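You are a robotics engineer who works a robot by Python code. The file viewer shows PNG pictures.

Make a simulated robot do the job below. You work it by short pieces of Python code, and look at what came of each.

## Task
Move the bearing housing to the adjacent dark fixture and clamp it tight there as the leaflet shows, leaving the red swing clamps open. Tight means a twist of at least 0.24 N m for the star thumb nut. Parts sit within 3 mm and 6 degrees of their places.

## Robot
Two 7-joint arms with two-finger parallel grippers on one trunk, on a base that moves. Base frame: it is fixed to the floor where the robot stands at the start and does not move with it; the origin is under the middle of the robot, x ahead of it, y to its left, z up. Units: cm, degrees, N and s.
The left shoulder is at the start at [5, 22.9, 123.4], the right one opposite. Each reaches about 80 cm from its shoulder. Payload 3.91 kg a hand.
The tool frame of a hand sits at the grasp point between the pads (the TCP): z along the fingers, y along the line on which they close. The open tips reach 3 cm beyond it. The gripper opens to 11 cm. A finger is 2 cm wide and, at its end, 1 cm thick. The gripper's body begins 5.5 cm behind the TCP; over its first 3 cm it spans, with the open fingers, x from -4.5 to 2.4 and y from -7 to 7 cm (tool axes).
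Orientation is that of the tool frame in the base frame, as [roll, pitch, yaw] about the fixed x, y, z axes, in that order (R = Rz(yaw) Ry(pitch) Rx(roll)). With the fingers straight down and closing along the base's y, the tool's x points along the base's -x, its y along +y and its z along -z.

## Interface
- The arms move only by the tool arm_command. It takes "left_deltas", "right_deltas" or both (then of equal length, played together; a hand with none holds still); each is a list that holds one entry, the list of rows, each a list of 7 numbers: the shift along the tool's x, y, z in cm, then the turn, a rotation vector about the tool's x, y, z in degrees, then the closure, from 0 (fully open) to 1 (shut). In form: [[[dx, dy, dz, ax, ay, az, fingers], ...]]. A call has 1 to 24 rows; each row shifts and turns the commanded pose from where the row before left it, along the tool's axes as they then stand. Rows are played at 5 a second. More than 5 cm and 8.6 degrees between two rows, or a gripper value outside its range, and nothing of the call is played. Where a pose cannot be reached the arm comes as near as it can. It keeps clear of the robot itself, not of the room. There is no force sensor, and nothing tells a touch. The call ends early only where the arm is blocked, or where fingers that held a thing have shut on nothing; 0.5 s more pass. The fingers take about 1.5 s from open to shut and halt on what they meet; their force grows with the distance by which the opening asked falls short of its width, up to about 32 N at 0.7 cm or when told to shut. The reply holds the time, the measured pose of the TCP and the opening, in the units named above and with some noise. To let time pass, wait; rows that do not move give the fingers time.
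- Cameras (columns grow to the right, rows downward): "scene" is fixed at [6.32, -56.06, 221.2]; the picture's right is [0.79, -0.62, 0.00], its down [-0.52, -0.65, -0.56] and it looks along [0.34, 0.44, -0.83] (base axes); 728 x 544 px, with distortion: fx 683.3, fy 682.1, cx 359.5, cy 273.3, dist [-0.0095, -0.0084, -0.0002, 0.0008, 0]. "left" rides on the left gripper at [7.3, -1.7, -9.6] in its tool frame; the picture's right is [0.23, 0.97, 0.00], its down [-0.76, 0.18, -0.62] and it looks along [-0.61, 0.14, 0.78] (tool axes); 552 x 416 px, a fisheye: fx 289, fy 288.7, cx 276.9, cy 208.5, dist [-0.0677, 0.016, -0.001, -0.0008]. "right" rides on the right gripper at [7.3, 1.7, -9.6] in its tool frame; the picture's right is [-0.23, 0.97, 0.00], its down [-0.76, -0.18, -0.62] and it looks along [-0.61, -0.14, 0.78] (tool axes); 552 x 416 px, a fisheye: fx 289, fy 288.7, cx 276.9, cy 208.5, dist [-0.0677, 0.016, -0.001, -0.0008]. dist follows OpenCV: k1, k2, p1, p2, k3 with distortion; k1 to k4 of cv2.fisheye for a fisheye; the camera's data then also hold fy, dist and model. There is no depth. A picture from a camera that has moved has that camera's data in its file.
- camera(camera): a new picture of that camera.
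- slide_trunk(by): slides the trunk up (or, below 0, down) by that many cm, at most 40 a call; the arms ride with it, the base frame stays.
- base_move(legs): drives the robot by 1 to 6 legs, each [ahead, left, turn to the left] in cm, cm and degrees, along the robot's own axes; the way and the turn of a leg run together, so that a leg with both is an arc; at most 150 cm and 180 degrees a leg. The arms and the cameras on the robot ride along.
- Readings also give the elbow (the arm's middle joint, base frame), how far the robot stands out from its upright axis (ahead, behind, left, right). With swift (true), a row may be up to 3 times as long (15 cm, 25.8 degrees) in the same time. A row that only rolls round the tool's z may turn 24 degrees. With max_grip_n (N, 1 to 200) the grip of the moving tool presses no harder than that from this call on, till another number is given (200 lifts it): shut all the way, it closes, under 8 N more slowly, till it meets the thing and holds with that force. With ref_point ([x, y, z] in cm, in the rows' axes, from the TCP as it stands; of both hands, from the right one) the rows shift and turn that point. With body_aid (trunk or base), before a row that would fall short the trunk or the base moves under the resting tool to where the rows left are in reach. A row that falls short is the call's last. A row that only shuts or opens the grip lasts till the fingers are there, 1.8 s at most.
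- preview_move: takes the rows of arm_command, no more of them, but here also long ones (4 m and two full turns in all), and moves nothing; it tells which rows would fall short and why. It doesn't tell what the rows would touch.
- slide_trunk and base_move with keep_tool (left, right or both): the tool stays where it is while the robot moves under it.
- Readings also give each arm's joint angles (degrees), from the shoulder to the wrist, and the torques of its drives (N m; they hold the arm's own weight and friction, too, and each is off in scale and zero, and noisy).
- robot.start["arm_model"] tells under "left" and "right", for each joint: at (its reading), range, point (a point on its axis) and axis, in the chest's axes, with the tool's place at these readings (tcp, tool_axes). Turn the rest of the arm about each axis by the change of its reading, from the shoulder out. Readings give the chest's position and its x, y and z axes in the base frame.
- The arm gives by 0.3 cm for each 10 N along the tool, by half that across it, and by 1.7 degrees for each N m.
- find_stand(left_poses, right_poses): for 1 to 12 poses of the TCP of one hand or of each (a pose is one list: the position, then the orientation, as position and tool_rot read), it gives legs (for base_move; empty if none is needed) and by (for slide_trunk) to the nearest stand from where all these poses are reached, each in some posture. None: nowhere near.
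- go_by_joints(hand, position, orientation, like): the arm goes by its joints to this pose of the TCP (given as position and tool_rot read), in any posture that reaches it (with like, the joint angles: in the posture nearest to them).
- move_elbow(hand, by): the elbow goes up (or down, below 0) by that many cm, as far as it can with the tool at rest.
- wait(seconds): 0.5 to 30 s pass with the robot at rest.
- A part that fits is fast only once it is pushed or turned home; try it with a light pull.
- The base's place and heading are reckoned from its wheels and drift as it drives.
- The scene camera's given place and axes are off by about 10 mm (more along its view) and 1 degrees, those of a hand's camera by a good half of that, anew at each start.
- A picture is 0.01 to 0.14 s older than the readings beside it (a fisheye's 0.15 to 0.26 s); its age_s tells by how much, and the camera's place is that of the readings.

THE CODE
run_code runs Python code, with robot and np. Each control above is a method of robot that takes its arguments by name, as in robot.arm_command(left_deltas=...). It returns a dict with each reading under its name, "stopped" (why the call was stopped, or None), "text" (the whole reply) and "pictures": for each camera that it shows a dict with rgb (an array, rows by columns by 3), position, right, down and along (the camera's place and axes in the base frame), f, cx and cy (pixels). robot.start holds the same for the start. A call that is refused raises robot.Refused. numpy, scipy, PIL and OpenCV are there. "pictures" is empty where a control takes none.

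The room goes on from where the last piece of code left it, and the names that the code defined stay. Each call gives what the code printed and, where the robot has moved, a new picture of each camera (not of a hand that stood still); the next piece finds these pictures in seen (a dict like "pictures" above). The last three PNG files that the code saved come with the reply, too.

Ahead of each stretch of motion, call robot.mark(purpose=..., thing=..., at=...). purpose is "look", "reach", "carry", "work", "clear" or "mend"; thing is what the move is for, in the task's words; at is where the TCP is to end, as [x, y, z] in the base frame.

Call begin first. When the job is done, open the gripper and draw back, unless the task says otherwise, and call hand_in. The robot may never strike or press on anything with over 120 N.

Request:
begin()

```text
The code runs in /workdir/runs/start0.
clock: 0.0
left_position: [27.06, 51.52, 119.1]
left_tool_rot: [-180.0, 0.0, -180.0]
left_opening: 10.99
left_joint angles: [47.0, 114.5, -33.9, 108.4, 110.8, -99.2, 3.9]
left_joint torques: [2.3, 7.74, 5.6, -1.56, -0.03, -0.05, 0.0]
left_elbow: [-2.63, 51.46, 132.62]
right_position: [48.07, -8.96, 113.4]
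right_tool_rot: [179.9, 0.0, -180.0]
right_opening: 11.01
right_joint angles: [94.2, 25.5, -79.5, 89.2, -86.3, 102.3, -115.5]
right_joint torques: [14.02, -0.4, 8.48, 0.45, 0.1, -0.01, -0.18]
right_elbow: [33.69, -34.5, 125.96]
trunk travel left (down, up): [-45.4, 4.9]
robot x, y, heading: [-0.24, -0.12, 0.1]
stands out: [52.7, 29.5, 58.4, 41.0]
chest position: [-0.05, 0.04, 123.43]
chest axes: [[1.0, 0.0, 0.0], [0.0, 1.0, 0.0], [0.0, 0.0, 1.0]]
at 0 s; pictures: scene, right, left
```

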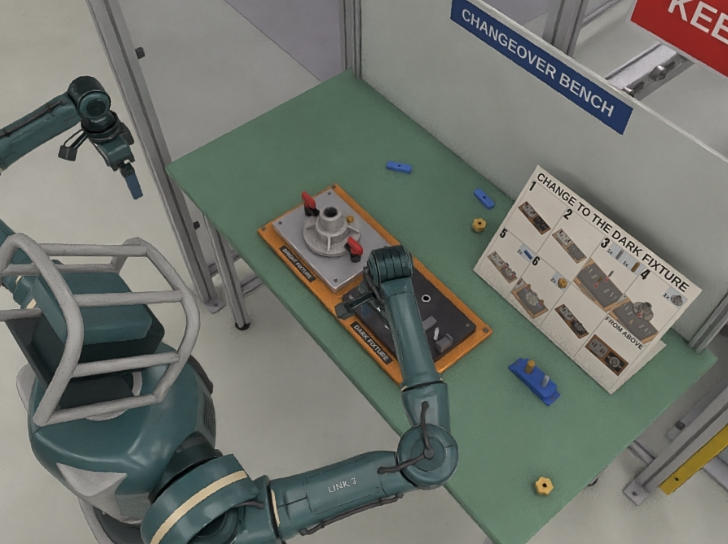

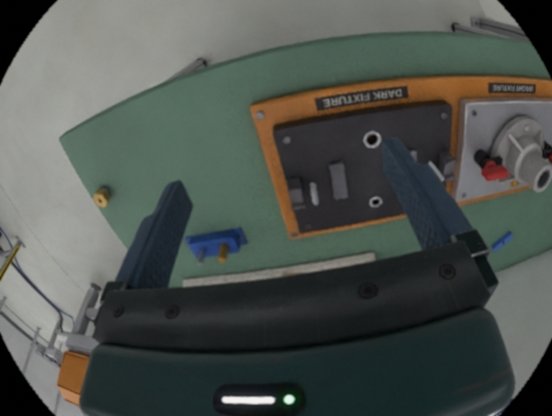

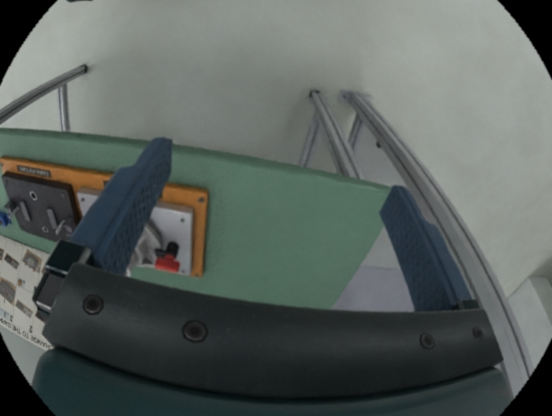

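```python
from PIL import Image
import cv2, json
print(robot.start.keys())
P=robot.start['pictures']
for k,v in P.items():
    print(k,{a:(b if a!='rgb' else b.shape) for a,b in v.items()})
print(robot.start['arm_model'])
def crop(img,box,s,name):
    im=Image.fromarray(img).crop(box)
    im=im.resize((int(im.width*s),int(im.height*s)),Image.BICUBIC); im.save(name)
ims=[robot.camera(camera='scene')['pictures']['scene']['rgb'].astype(float) for i in range(12)]
S0=np.clip(np.mean(ims,0),0,255).astype(np.uint8)
crop(S0,(465,155,710,400),5,'leaf.png')
crop(S0,(245,150,510,400),4.5,'fix.png')
```

```text
dict_keys(['stopped', 'text', 'clock', 'left_position', 'left_tool_rot', 'left_opening', 'left_joint angles', 'left_joint torques', 'left_elbow', 'right_position', 'right_tool_rot', 'right_opening', 'right_joint angles', 'right_joint torques', 'right_elbow', 'trunk travel left (down, up)', 'robot x, y, heading', 'stands out', 'chest position', 'chest axes', 'pictures', 'arm_model'])
scene {'position': array([  6.32, -56.06, 221.2 ]), 'right': array([ 0.785 , -0.6195,  0.    ]), 'down': array([-0.515 , -0.6526, -0.5557]), 'along': array([ 0.3443,  0.4363, -0.8314]), 'f': 683.3, 'cx': 359.5, 'cy': 273.3, 'fy': 682.1, 'dist': array([-0.0095, -0.0084, -0.0002,  0.0008,  0.    ]), 'model': 'radial', 'age_s': 0.035, 'rgb': (544, 728, 3)}
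right {'position': array([ 40.61,  -7.21, 123.1 ]), 'right': array([2.274e-01, 9.738e-01, 1.000e-04]), 'down': array([ 0.7616, -0.178 ,  0.6232]), 'along': array([ 0.6068, -0.1416, -0.7821]), 'f': 289.0, 'cx': 276.9, 'cy': 208.5, 'fy': 288.7, 'dist': array([-0.0677,  0.016 , -0.001 , -0.0008]), 'model': 'fisheye', 'age_s': 0.209, 'rgb': (416, 552, 3)}
left {'position': array([ 19.81,  49.89, 128.89]), 'right': array([-0.2266,  0.974 , -0.0014]), 'down': array([0.7615, 0.178 , 0.6233]), 'along': array([ 0.6073,  0.1402, -0.782 ]), 'f': 289.0, 'cx': 276.9, 'cy': 208.5, 'fy': 288.7, 'dist': array([-0.0677,  0.016 , -0.001 , -0.0008]), 'model': 'fisheye', 'age_s': 0.194, 'rgb': (416, 552, 3)}
{'left': {'at': [47.02, 114.48, -33.86, 108.35, 110.81, -99.18, 3.92], 'range': [[-66.0, 170.0], [-23.0, 147.0], [-147.0, 147.0], [2.0, 144.0], [-164.0, 164.0], [-115.0, 115.0], [-172.0, 172.0]], 'point': [[5.0, 16.46, 0.0], [5.0, 22.9, 0.0], [2.18, 31.36, 2.63], [-2.53, 51.57, 9.28], [6.94, 52.8, 11.51], [27.04, 51.43, 14.77], [27.04, 51.42, 9.27]], 'axis': [[0.0, -1.0, 0.0], [0.6817, 0.0, 0.7316], [0.3032, -0.9101, -0.2825], [0.1731, 0.3441, -0.9228], [-0.9849, 0.0674, -0.1596], [-0.0683, -0.9977, 0.0001], [0.0, 0.0001, 1.0]], 'slides': [False, False, False, False, False, False, False], 'tcp': [27.04, 51.42, -4.23], 'tool_axes': [[-1.0, -0.0001, 0.0], [-0.0001, 1.0, -0.0001], [0.0, -0.0001, -1.0]]}, 'right': {'at': [94.17, 25.53, -79.49, 89.23, -86.32, 102.3, -115.53], 'range': [[-66.0, 170.0], [-23.0, 147.0], [-147.0, 147.0], [2.0, 144.0], [-164.0, 164.0], [-115.0, 115.0], [-172.0, 172.0]], 'point': [[5.0, -16.46, 0.0], [5.0, -22.9, 0.0], [13.37, -26.91, 0.61], [33.72, -34.49, 2.46], [39.55, -26.91, 4.64], [48.15, -8.93, 8.99], [48.15, -8.93, 3.49]], 'axis': [[0.0, -1.0, 0.0], [0.0727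, 0.0, -0.9974], [0.9, -0.431, 0.0656], [-0.1499, -0.1645, 0.9749], [0.4215, 0.8813, 0.2135], [-0.9021, 0.4314, -0.0001], [0.0003, 0.0004, -1.0]], 'slides': [False, False, False, False, False, False, False], 'tcp': [48.16, -8.92, -10.01], 'tool_axes': [[-1.0, 0.0004, -0.0003], [0.0004, 1.0, 0.0004], [0.0003, 0.0004, -1.0]]}}
at 0 s; pictures: leaf.png, fix.png
```

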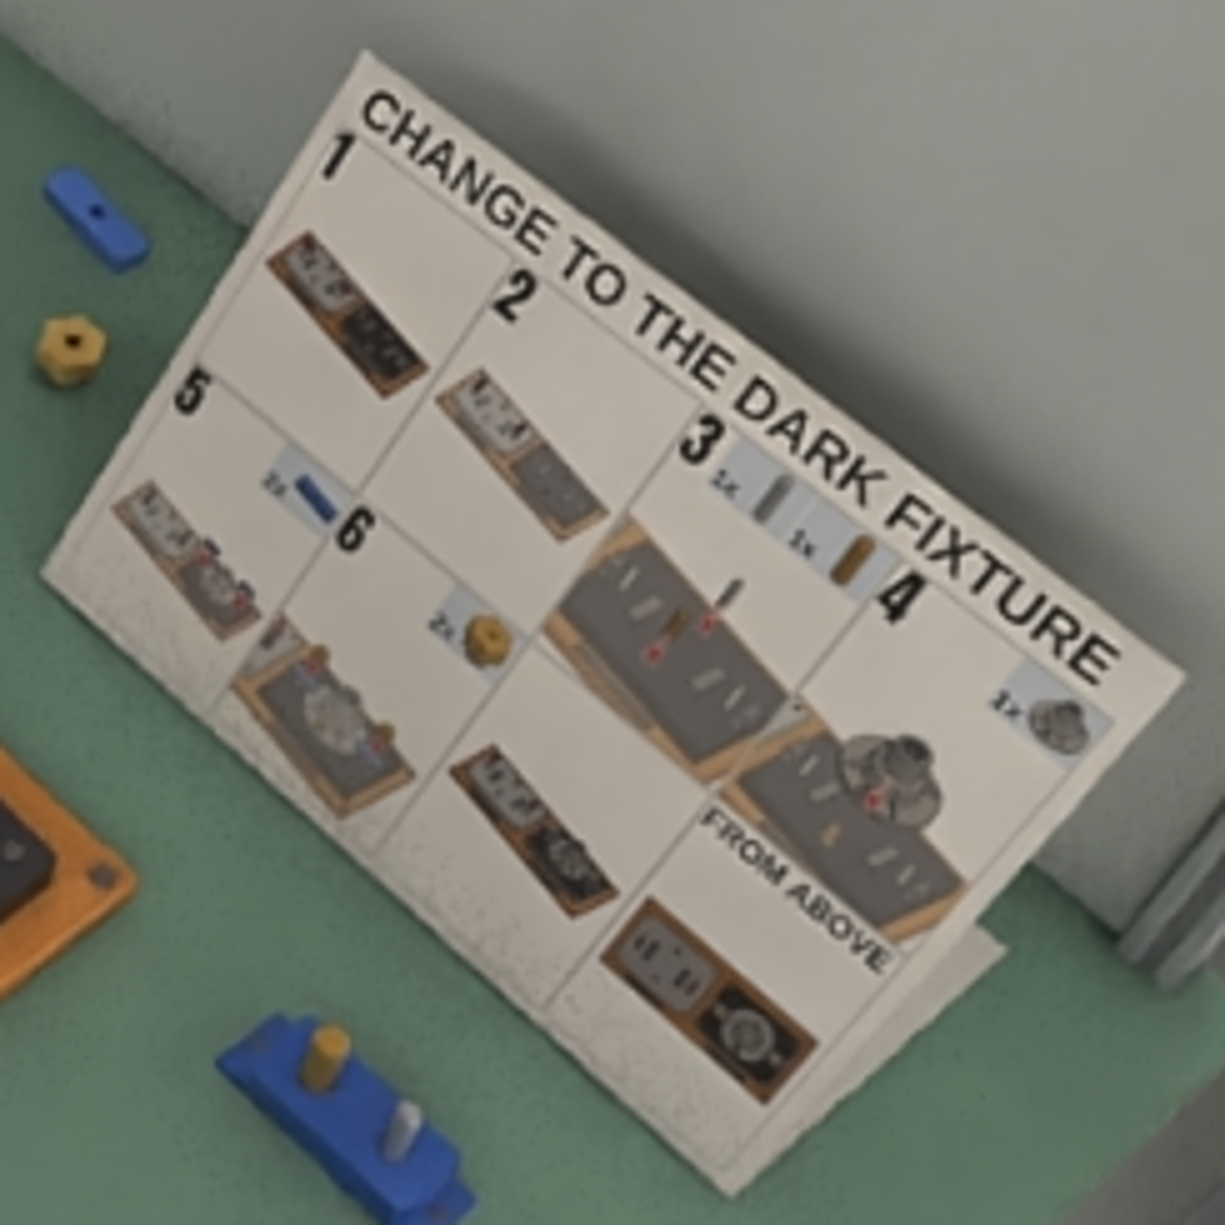

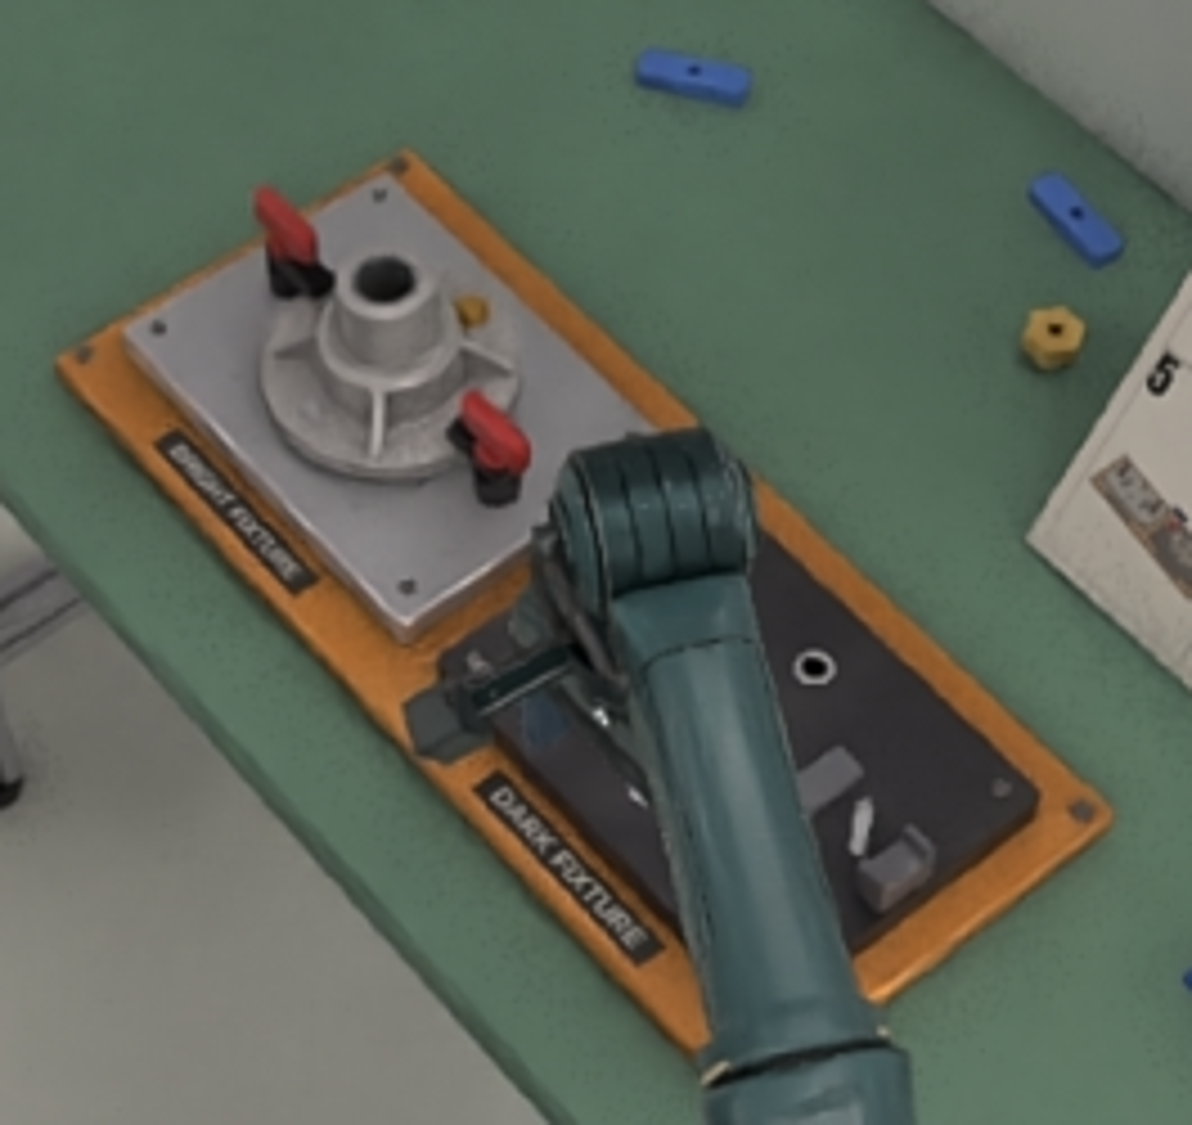

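```python
from scipy.spatial.transform import Rotation as Rot
def avg(cam,n=10):
    ps=[robot.camera(camera=cam)['pictures'][cam] for i in range(n)]
    p=dict(ps[-1]); p['rgb']=np.clip(np.mean([q['rgb'].astype(float) for q in ps],0),0,255).astype(np.uint8)
    for k in ['position','right','down','along']:
        p[k]=np.mean([q[k] for q in ps],0)
    return p
def ray(p,u,v):
    K=np.array([[p['f'],0,p['cx']],[0,p['fy'],p['cy']],[0,0,1.]])
    pt=np.array([[[u,v]]],float)
    if p['model']=='fisheye': n=cv2.fisheye.undistortPoints(pt,K,np.array(p['dist'],float))[0,0]
    else: n=cv2.undistortPoints(pt,K,np.array(p['dist'],float))[0,0]
    d=n[0]*p['right']+n[1]*p['down']+p['along']
    return np.array(p['position'],float),d/np.linalg.norm(d)
def proj(p,X):
    X=np.atleast_2d(np.array(X,float))-p['position']
    c=np.stack([X@p['right'],X@p['down'],X@p['along']],1)
    K=np.array([[p['f'],0,p['cx']],[0,p['fy'],p['cy']],[0,0,1.]])
    if p['model']=='fisheye':
        r=np.hypot(c[:,0],c[:,1]); th=np.arctan2(r,c[:,2]); k=p['dist']
        td=th*(1+k[0]*th**2+k[1]*th**4+k[2]*th**6+k[3]*th**8); s=td/np.maximum(r,1e-9)
        return np.stack([p['f']*c[:,0]*s+p['cx'],p['fy']*c[:,1]*s+p['cy']],1)
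    return cv2.projectPoints(c,np.zeros(3),np.zeros(3),K,np.array(p['dist'],float))[0][:,0]
def onz(p,u,v,z):
    o,d=ray(p,u,v); return o+d*(z-o[2])/d[2]
def tri(*obs):
    A=np.zeros((3,3));b=np.zeros(3);rs=[ray(*o) for o in obs]
    for o,d in rs:
        M=np.eye(3)-np.outer(d,d);A+=M;b+=M@o
    X=np.linalg.solve(A,b)
    return X.round(2),[round(float(np.linalg.norm(np.cross(X-o,d))),2) for o,d in rs]
s0=avg('scene',30); r0=avg('right',20); l0=avg('left',20)
src=np.float32([[465+365/5,155+48/5],[465+1185/5,155+675/5],[465+732/5,155+1197/5],[465+40/5,155+573/5]])-0.5
H=cv2.getPerspectiveTransform(src,np.float32([[0,0],[1500,0],[1500,1000],[0,1000]]))
Image.fromarray(cv2.warpPerspective(s0['rgb'],H,(1500,1000),flags=cv2.INTER_LANCZOS4)).save('leaf.png')
crop(r0['rgb'],(230,60,552,270),4.5,'r.png')
crop(l0['rgb'],(0,130,230,350),5,'l.png')
```

```text
at 0 s; pictures: leaf.png, r.png, l.png
```

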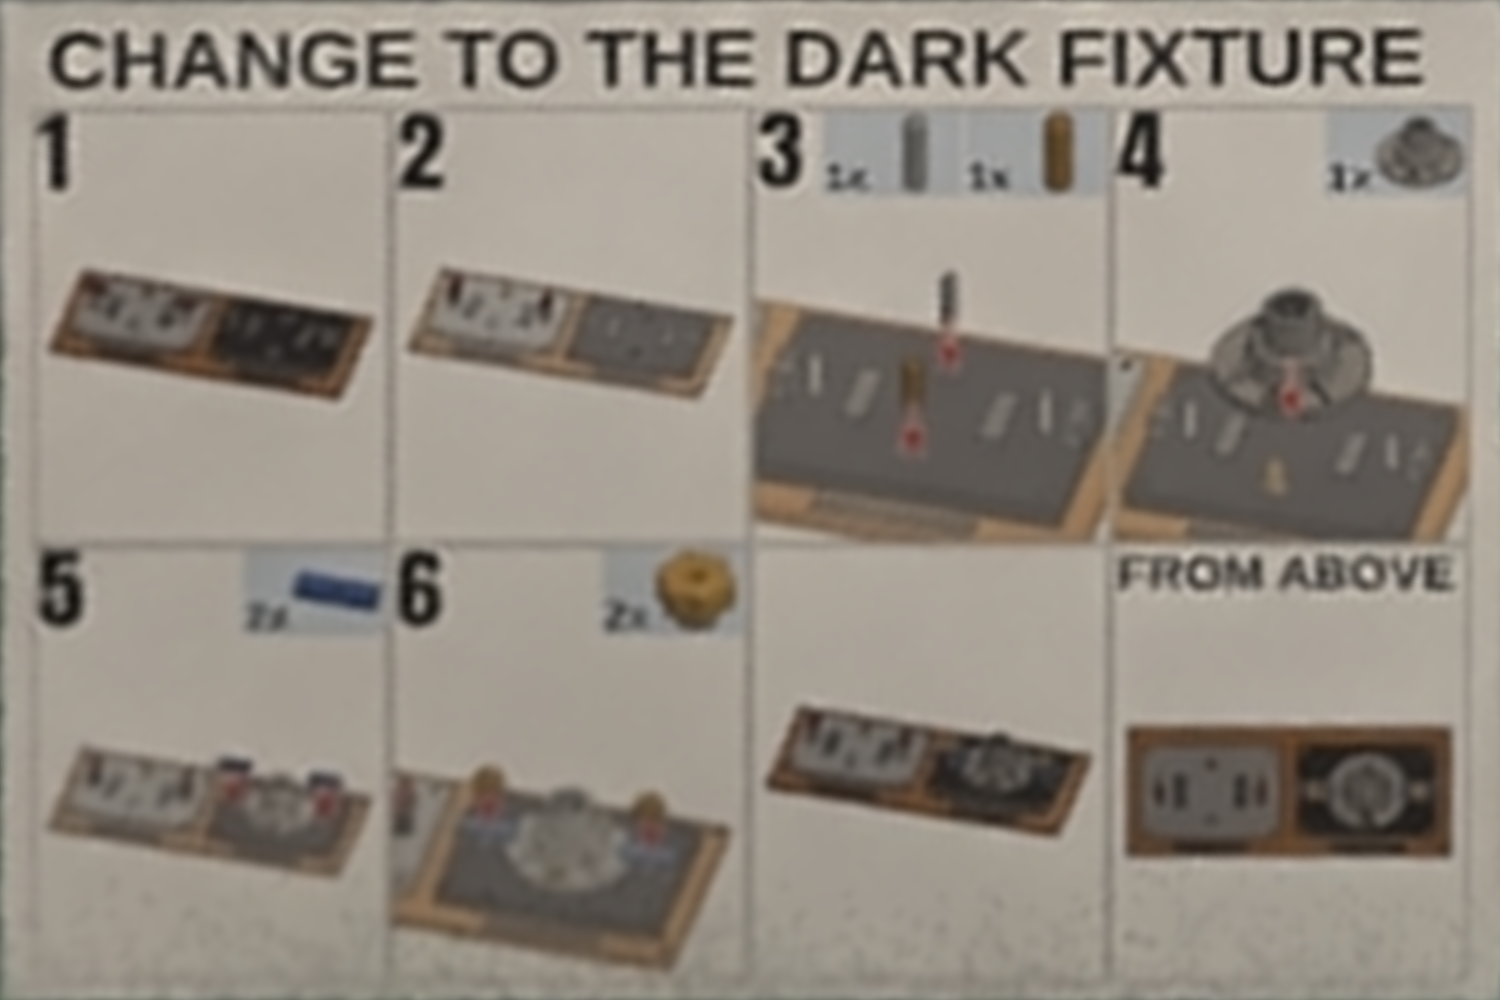

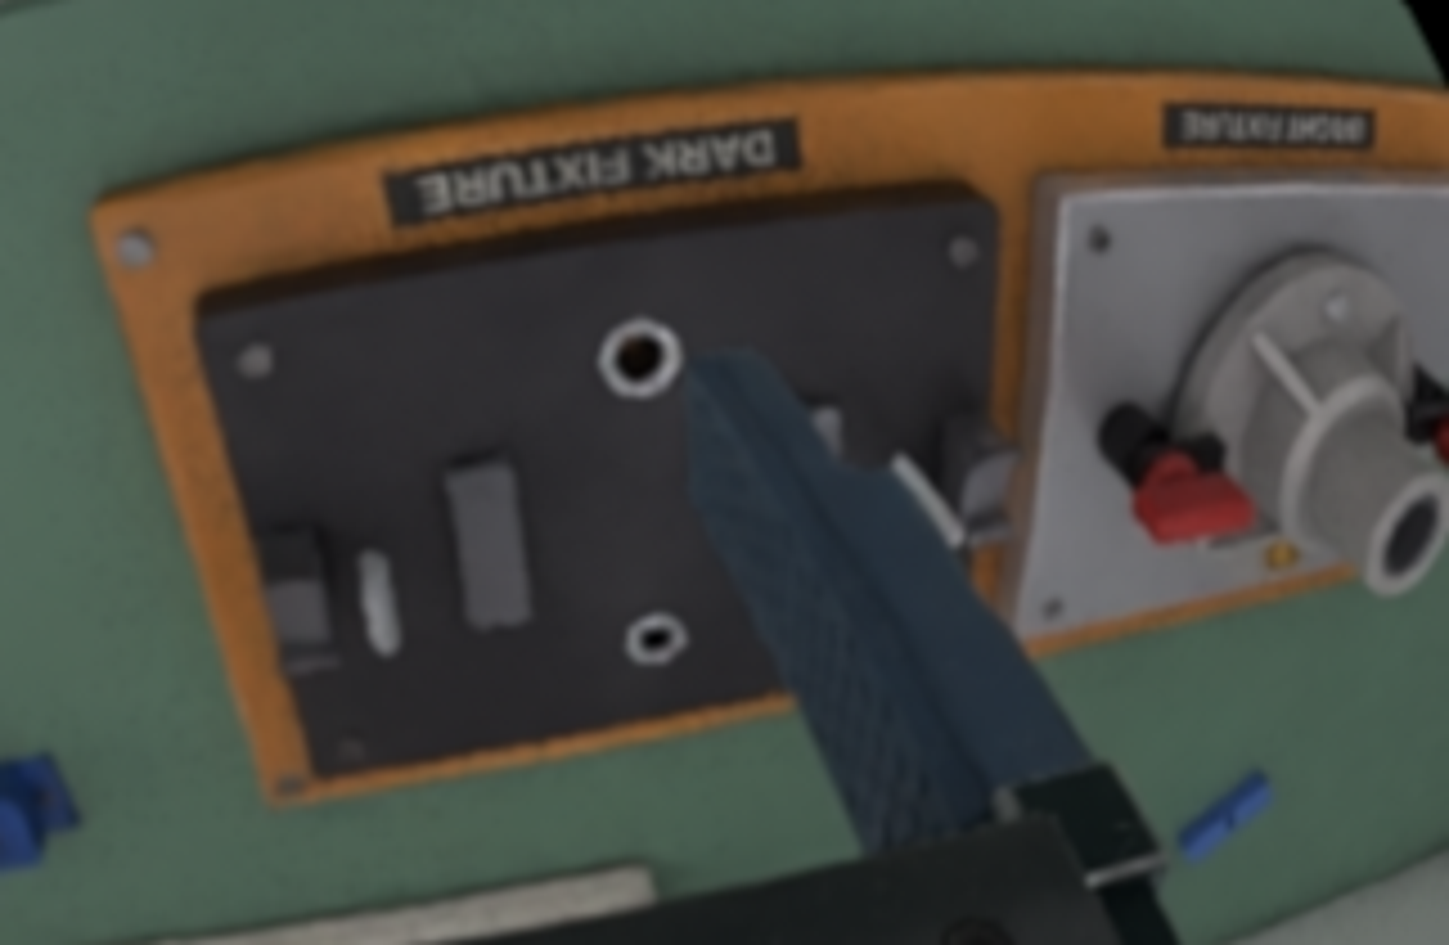

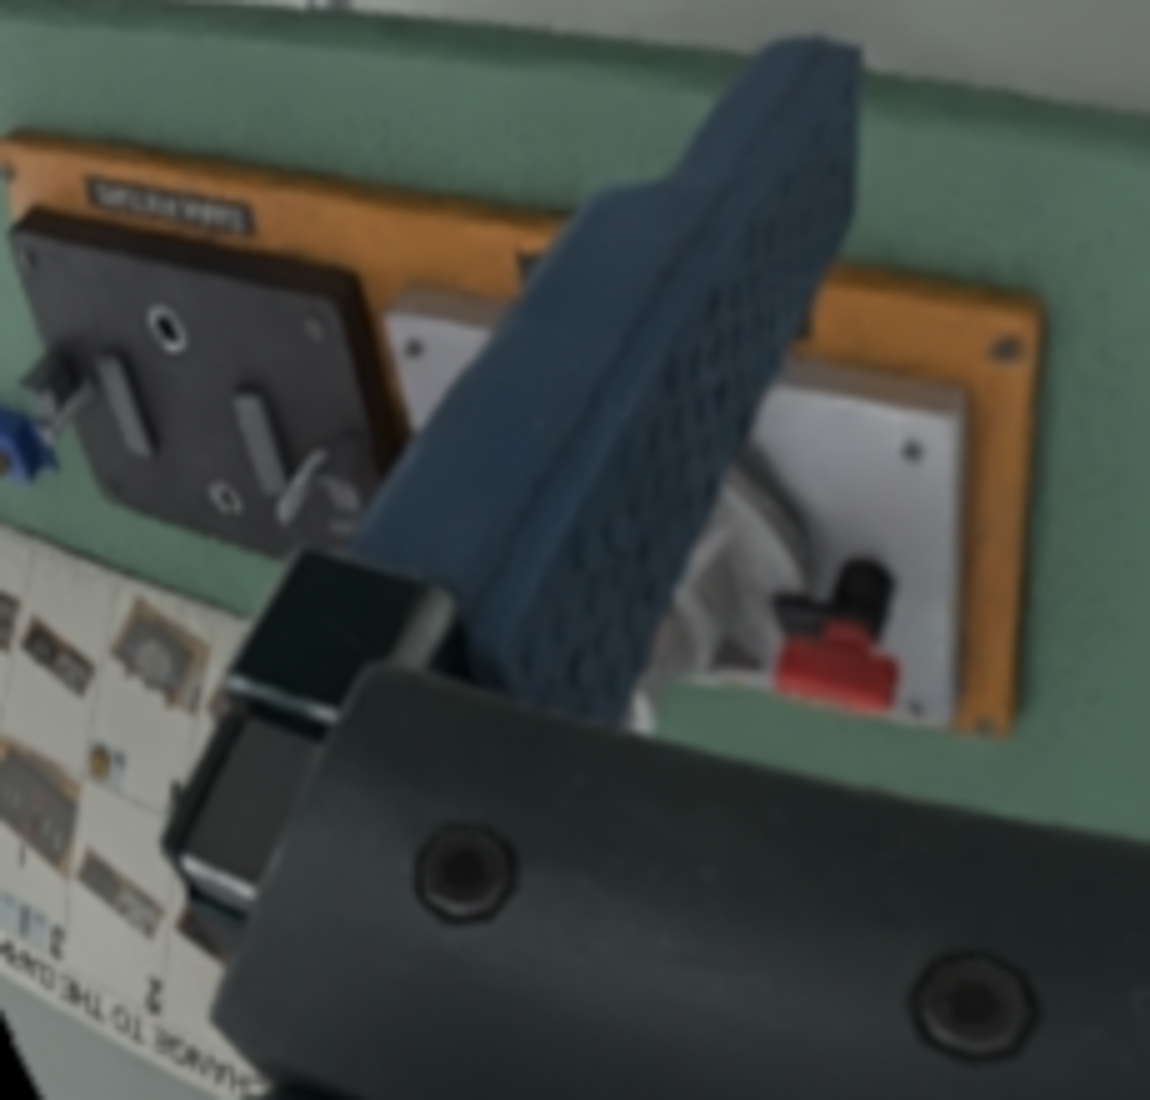

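```python
def C(p,box,s):
    return lambda X,Y:(p,box[0]+(X+.5)/s-.5,box[1]+(Y+.5)/s-.5)
cs=C(s0,(245,150),4.5); cr=C(r0,(230,60),4.5); cl=C(l0,(0,130),5); cf=C(s0,(465,155),5)
F={
'small bush':[cs(815,667),cr(655,638),cl(226,497)],
'big bush':[cr(640,357),cl(167,328)],
'dark screw far right':[cs(1001,787),cr(349,748)],
'dark screw near left':[cs(478,661),cr(963,250),cl(315,327)],
'dark screw near right':[cr(255,360),cl(30,259)],
'orange far right':[cs(1081,811),cr(289,786)],
'bright near right':[cs(407,586),cr(1099,240),cl(414,348)],
'bright near left':[cs(158,328),cl(912,450)],
'bright far left':[cs(379,194),cl(915,708)],
'orange near left':[cs(84,355),cl(1006,349)],
'orange far left':[cs(399,165),cl(986,726)],
'housing top':[cs(385,278),cr(1412,535)],
'brass pin bright':[cs(472,308),cr(1281,555)],
'stud R top':[cs(866,802),cr(386,648),cl(50,430)],
'stud R base':[cs(858,850),cr(373,558),cl(88,390)],
'stud L top':[cr(958,540),cl(285,517)],
'stud L base':[cr(900,462),cl(320,455)],
'strap2':[cs(1076,213),cr(1229,820)],
}
for k,v in F.items(): print(k,*tri(*v))
crop(r0['rgb'],(60,150,290,300),6,'r.png')
crop(s0['rgb'],(480,330,600,520),6,'s.png')
crop(s0['rgb'],(285,180,385,280),11,'s2.png')
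```

```text
small bush [69.06  0.26 89.65] [1.7, 1.42, 1.06]
big bush [57.65  1.34 91.07] [0.36, 0.36]
dark screw far right [ 73.82 -10.28  85.49] [0.93, 0.93]
dark screw near left [55.89 11.15 89.86] [1.85, 1.42, 0.91]
dark screw near right [55.43 -9.38 91.36] [0.26, 0.26]
orange far right [ 77.06 -13.19  83.55] [0.96, 0.96]
bright near right [55.85 16.93 89.85] [1.79, 1.27, 0.93]
bright near left [56.83 39.28 87.8 ] [1.5, 1.5]
bright far left [71.87 39.31 88.62] [1.72, 1.72]
orange near left [53.58 42.31 84.74] [1.44, 1.44]
orange far left [75.34 42.23 86.18] [1.82, 1.82]
housing top [ 60.2   23.62 102.38] [0.54, 0.54]
brass pin bright [64.99 23.29 96.74] [0.78, 0.78]
stud R top [63.88 -8.92 93.74] [1.41, 1.42, 0.73]
stud R base [63.79 -8.96 89.77] [1.7, 1.61, 1.19]
stud L top [63.27 10.49 94.92] [0.46, 0.46]
stud L base [62.94 10.3  90.99] [0.57, 0.57]
strap2 [ 79.56  11.75 103.63] [12.04, 12.04]
at 0 s; pictures: r.png, s.png, s2.png
```

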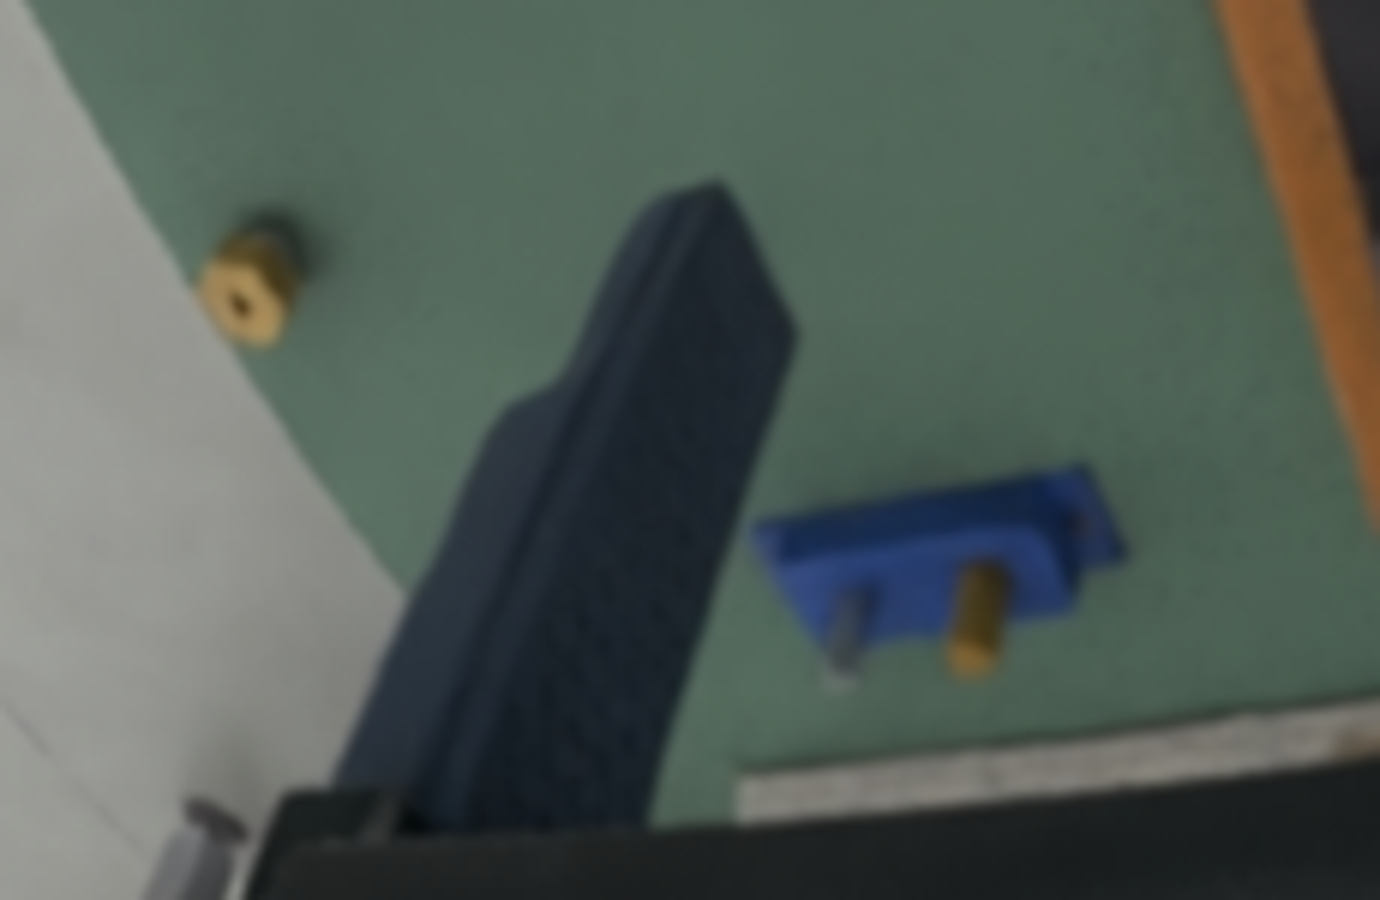

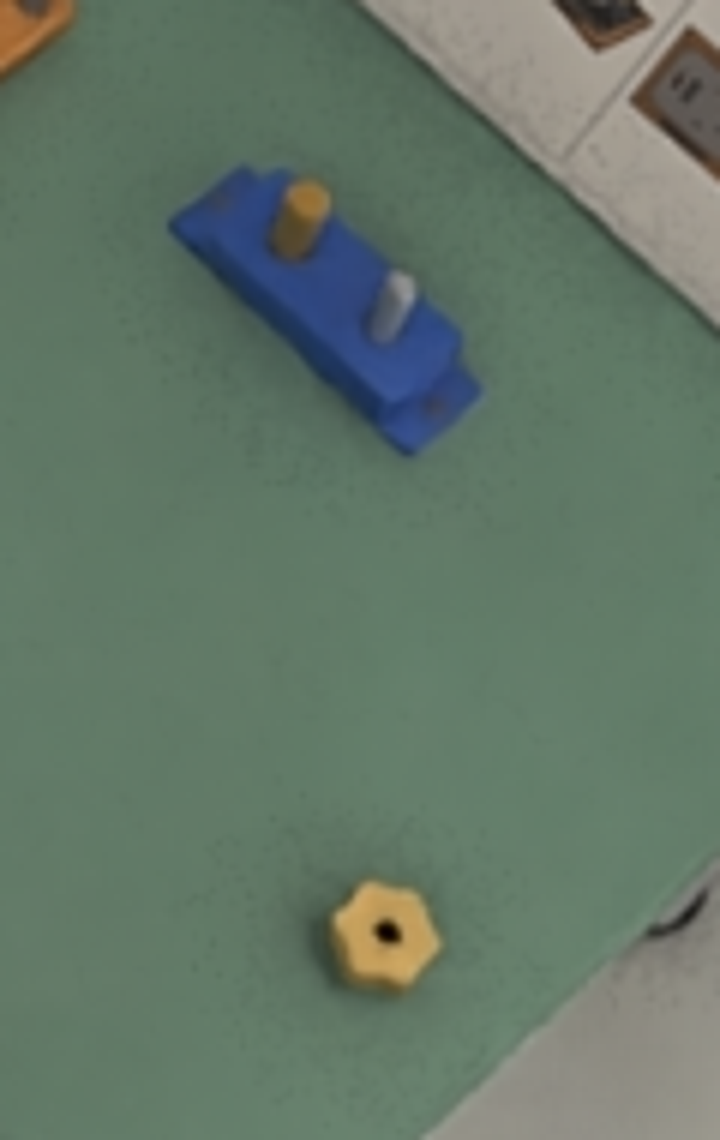

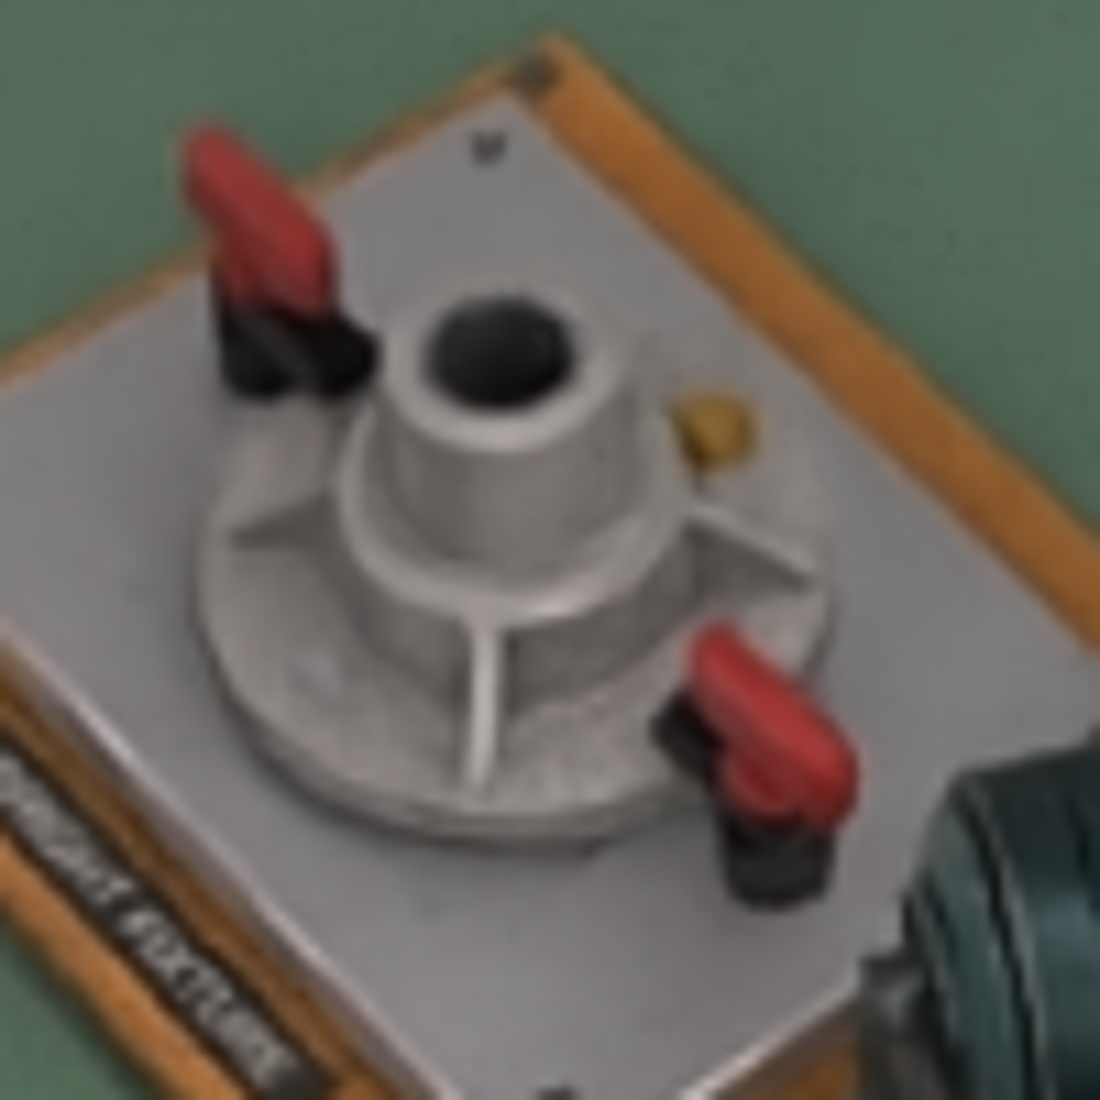

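```python
rs=[robot.camera(camera='right') for i in range(10)]
print(rs[0].keys()); print(rs[0]['text'])
for r in rs: print(r.get('right_position'),r.get('right_tool_rot'),r['pictures']['right']['position'],r['pictures']['right']['along'],r.get('robot x, y, heading'),r.get('clock'))
import inspect
print([m for m in dir(robot) if not m.startswith('_')])
crop(r0['rgb'],(0,0,552,416),2.6,'r.png')
crop(l0['rgb'],(0,0,552,416),2.6,'l.png')
crop(s0['rgb'],(0,0,728,544),2,'s.png')
```

```text
dict_keys(['stopped', 'text', 'taken', 'pictures'])
taken
None None [ 40.61  -7.21 123.1 ] [ 0.6068 -0.1416 -0.7821] None None
None None [ 40.61  -7.21 123.1 ] [ 0.6068 -0.1416 -0.7821] None None
None None [ 40.61  -7.21 123.1 ] [ 0.6068 -0.1416 -0.7821] None None
None None [ 40.61  -7.21 123.1 ] [ 0.6068 -0.1416 -0.7821] None None
None None [ 40.61  -7.21 123.1 ] [ 0.6068 -0.1416 -0.7821] None None
None None [ 40.61  -7.21 123.1 ] [ 0.6068 -0.1416 -0.7821] None None
None None [ 40.61  -7.21 123.1 ] [ 0.6068 -0.1416 -0.7821] None None
None None [ 40.61  -7.21 123.1 ] [ 0.6068 -0.1416 -0.7821] None None
None None [ 40.61  -7.21 123.1 ] [ 0.6068 -0.1416 -0.7821] None None
None None [ 40.61  -7.21 123.1 ] [ 0.6068 -0.1416 -0.7821] None None
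['Refused', 'start']
at 0 s; pictures: r.png, l.png, s.png
```

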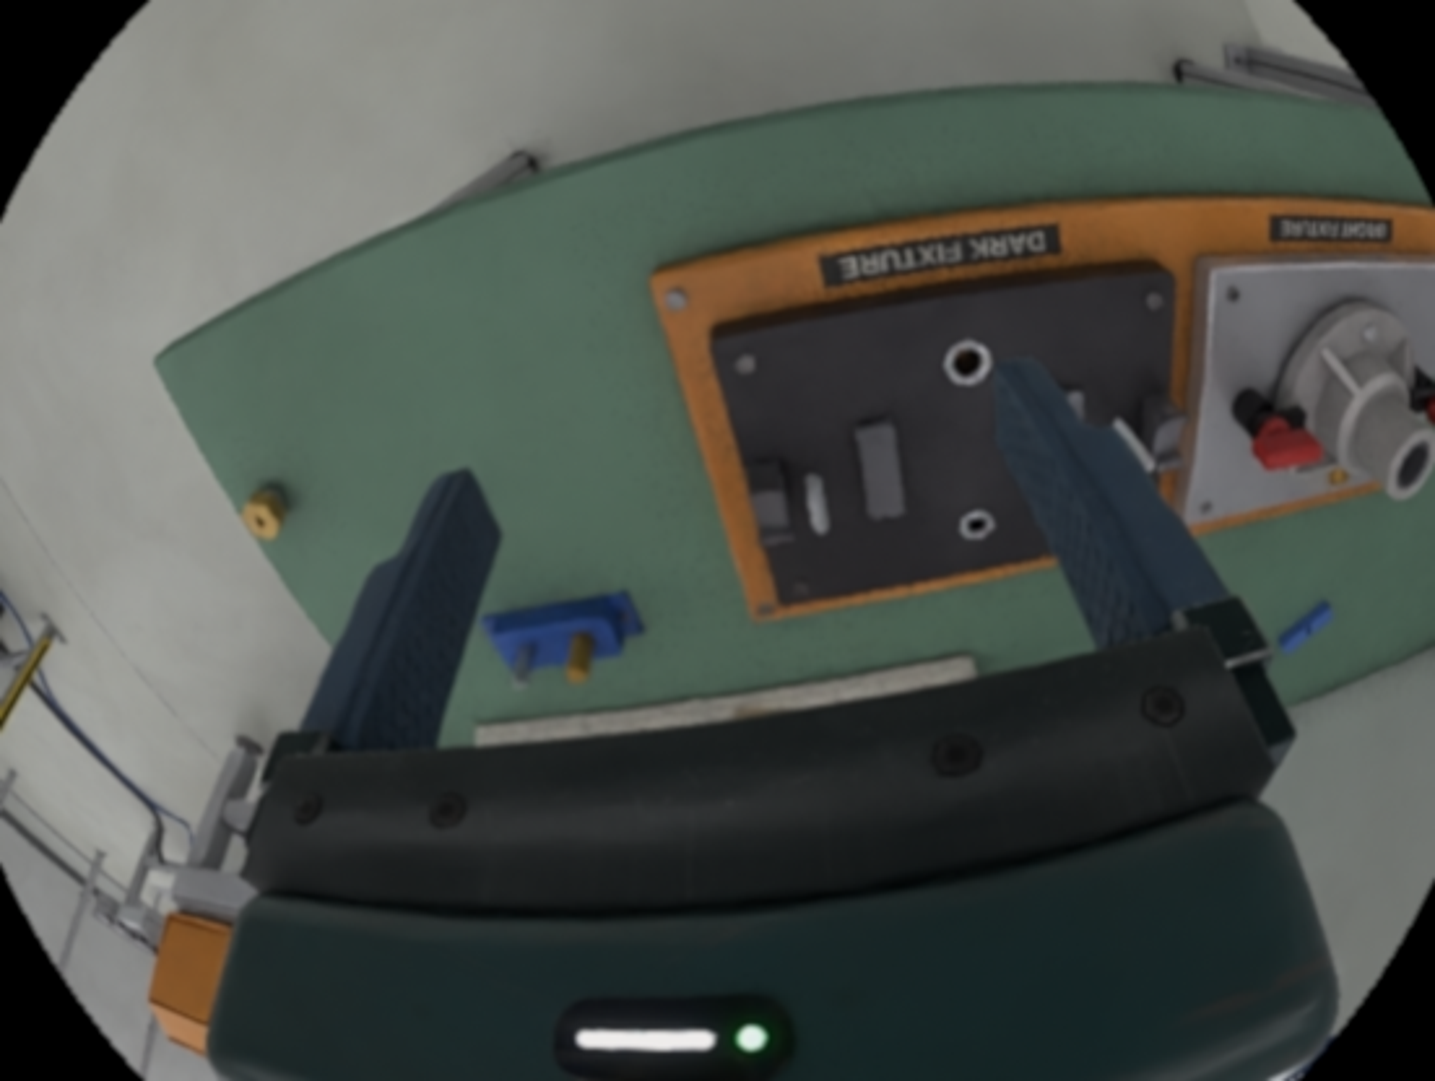

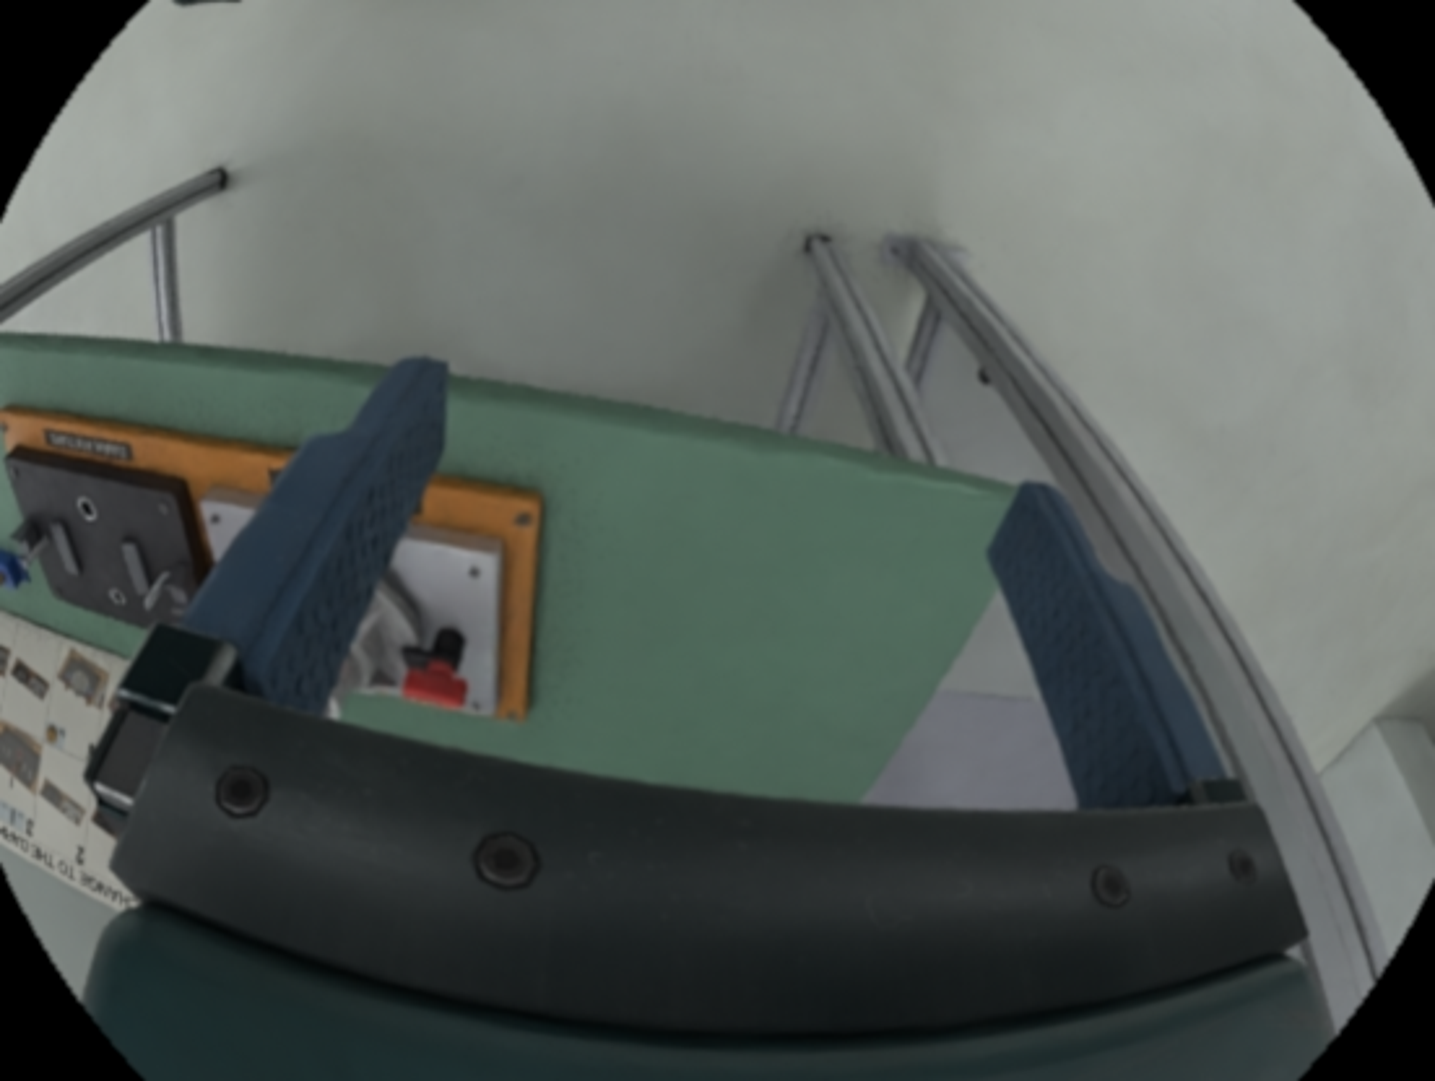

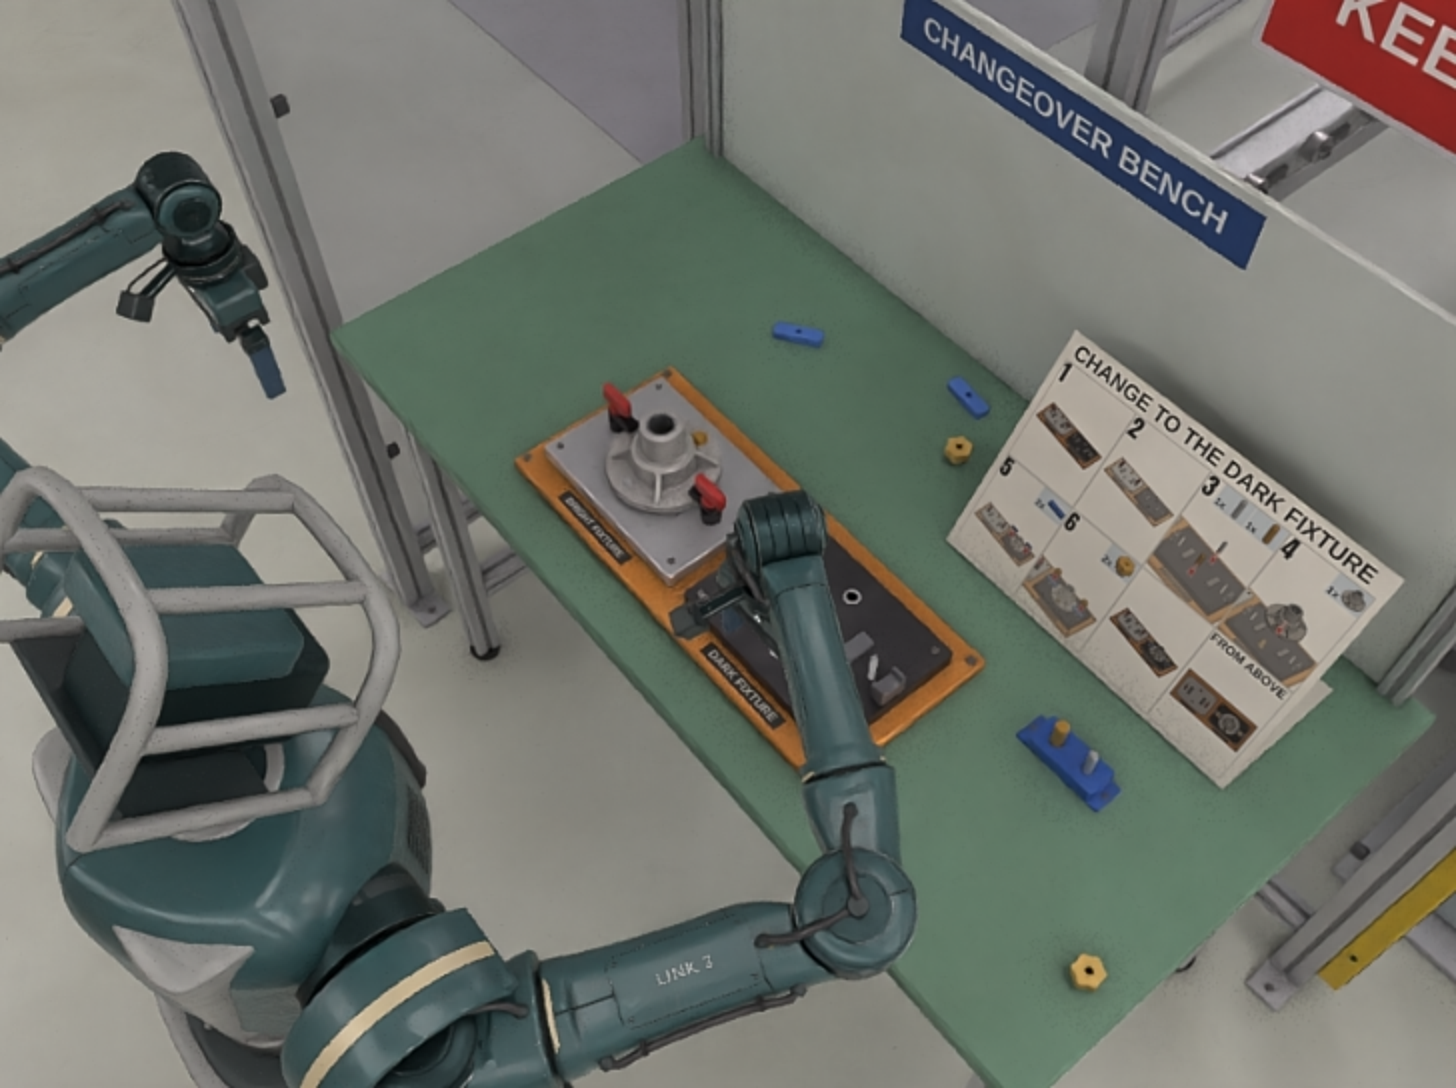

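```python
from scipy.optimize import least_squares
from PIL import ImageDraw
def grid(p,pts,name,w=14,s=12,cols=5,marks=None):
    # zoomed tiles round pixel guesses
    n=len(pts); rows=(n+cols-1)//cols; T=2*w*s
    out=Image.new('RGB',(T*min(cols,n),T*rows))
    for i,(k,(u,v)) in enumerate(pts.items()):
        M=np.float32([[1/s,0,u-w+.5/s],[0,1/s,v-w+.5/s]])
        t=cv2.warpAffine(p['rgb'],M,(T,T),flags=cv2.INTER_CUBIC|cv2.WARP_INVERSE_MAP).astype(float)
        lo,hi=np.percentile(t,0.3),np.percentile(t,99.7); t=np.clip((t-lo)/(hi-lo),0,1)**0.8*255
        im=Image.fromarray(t.astype(np.uint8)); d=ImageDraw.Draw(im)
        c=T//2
        d.line([c-7,c,c+7,c],fill=(255,0,255)); d.line([c,c-7,c,c+7],fill=(255,0,255)); d.text((3,3),'%s %.1f %.1f'%(k,u,v),fill=(255,255,0))
        out.paste(im,((i%cols)*T,(i//cols)*T))
    out.save(name)
q=lambda X,Y,s=2.6:((X+.5)/s-.5,(Y+.5)/s-.5)
gr={'tipN-':q(467,467),'tipF-':q(502,535),'tipN+':q(992,368),'tipF+':q(997,440),'so-':q(307,809),'si-':q(447,809),'si+':q(957,755),'so+':q(1162,706)}
gl={'tipN-':q(448,362),'tipF-':q(446,447),'tipN+':q(1019,484),'tipF+':q(987,552),'so-':q(242,791),'si-':q(506,861),'si+':q(1110,886),'so+':q(1241,865)}
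grid(r0,gr,'r.png',cols=4); grid(l0,gl,'l.png',cols=4)
def toolcam(side):
    sg=1 if side=='right' else -1
    al=np.array([-0.607,-0.141*sg,0.782]); al/=np.linalg.norm(al)
    ri=np.cross([0,0,1],al); ri/=np.linalg.norm(ri); ri*=np.sign(ri[1])
    return np.array([7.3,1.7*sg,-9.6]),np.stack([ri,np.cross(al,ri),al],1)
for side,p in (('right',r0),('left',l0)):
    t,Rm=toolcam(side); pp=dict(p); pp.update(position=t,right=Rm[:,0],down=Rm[:,1],along=Rm[:,2])
    print(Rm.T.round(3)); print(proj(pp,[[1,-5.5,3],[-1,-5.5,3],[1,5.5,3],[-1,5.5,3],[0,0,0],[0,0,3]]).round(1))
```

```text
[[-0.226  0.974 -0.   ]
 [-0.762 -0.177 -0.623]
 [-0.607 -0.141  0.782]]
[[173.3 175.6]
 [187.2 204. ]
 [380.6 133.2]
 [382.2 167. ]
 [276.8 205.6]
 [276.8 169.2]]
[[ 0.226  0.974 -0.   ]
 [-0.762  0.177 -0.623]
 [-0.607  0.141  0.782]]
[[173.2 133.2]
 [171.6 167. ]
 [380.5 175.6]
 [366.6 204. ]
 [277.  205.6]
 [277.  169.2]]
at 0 s; pictures: r.png, l.png
```

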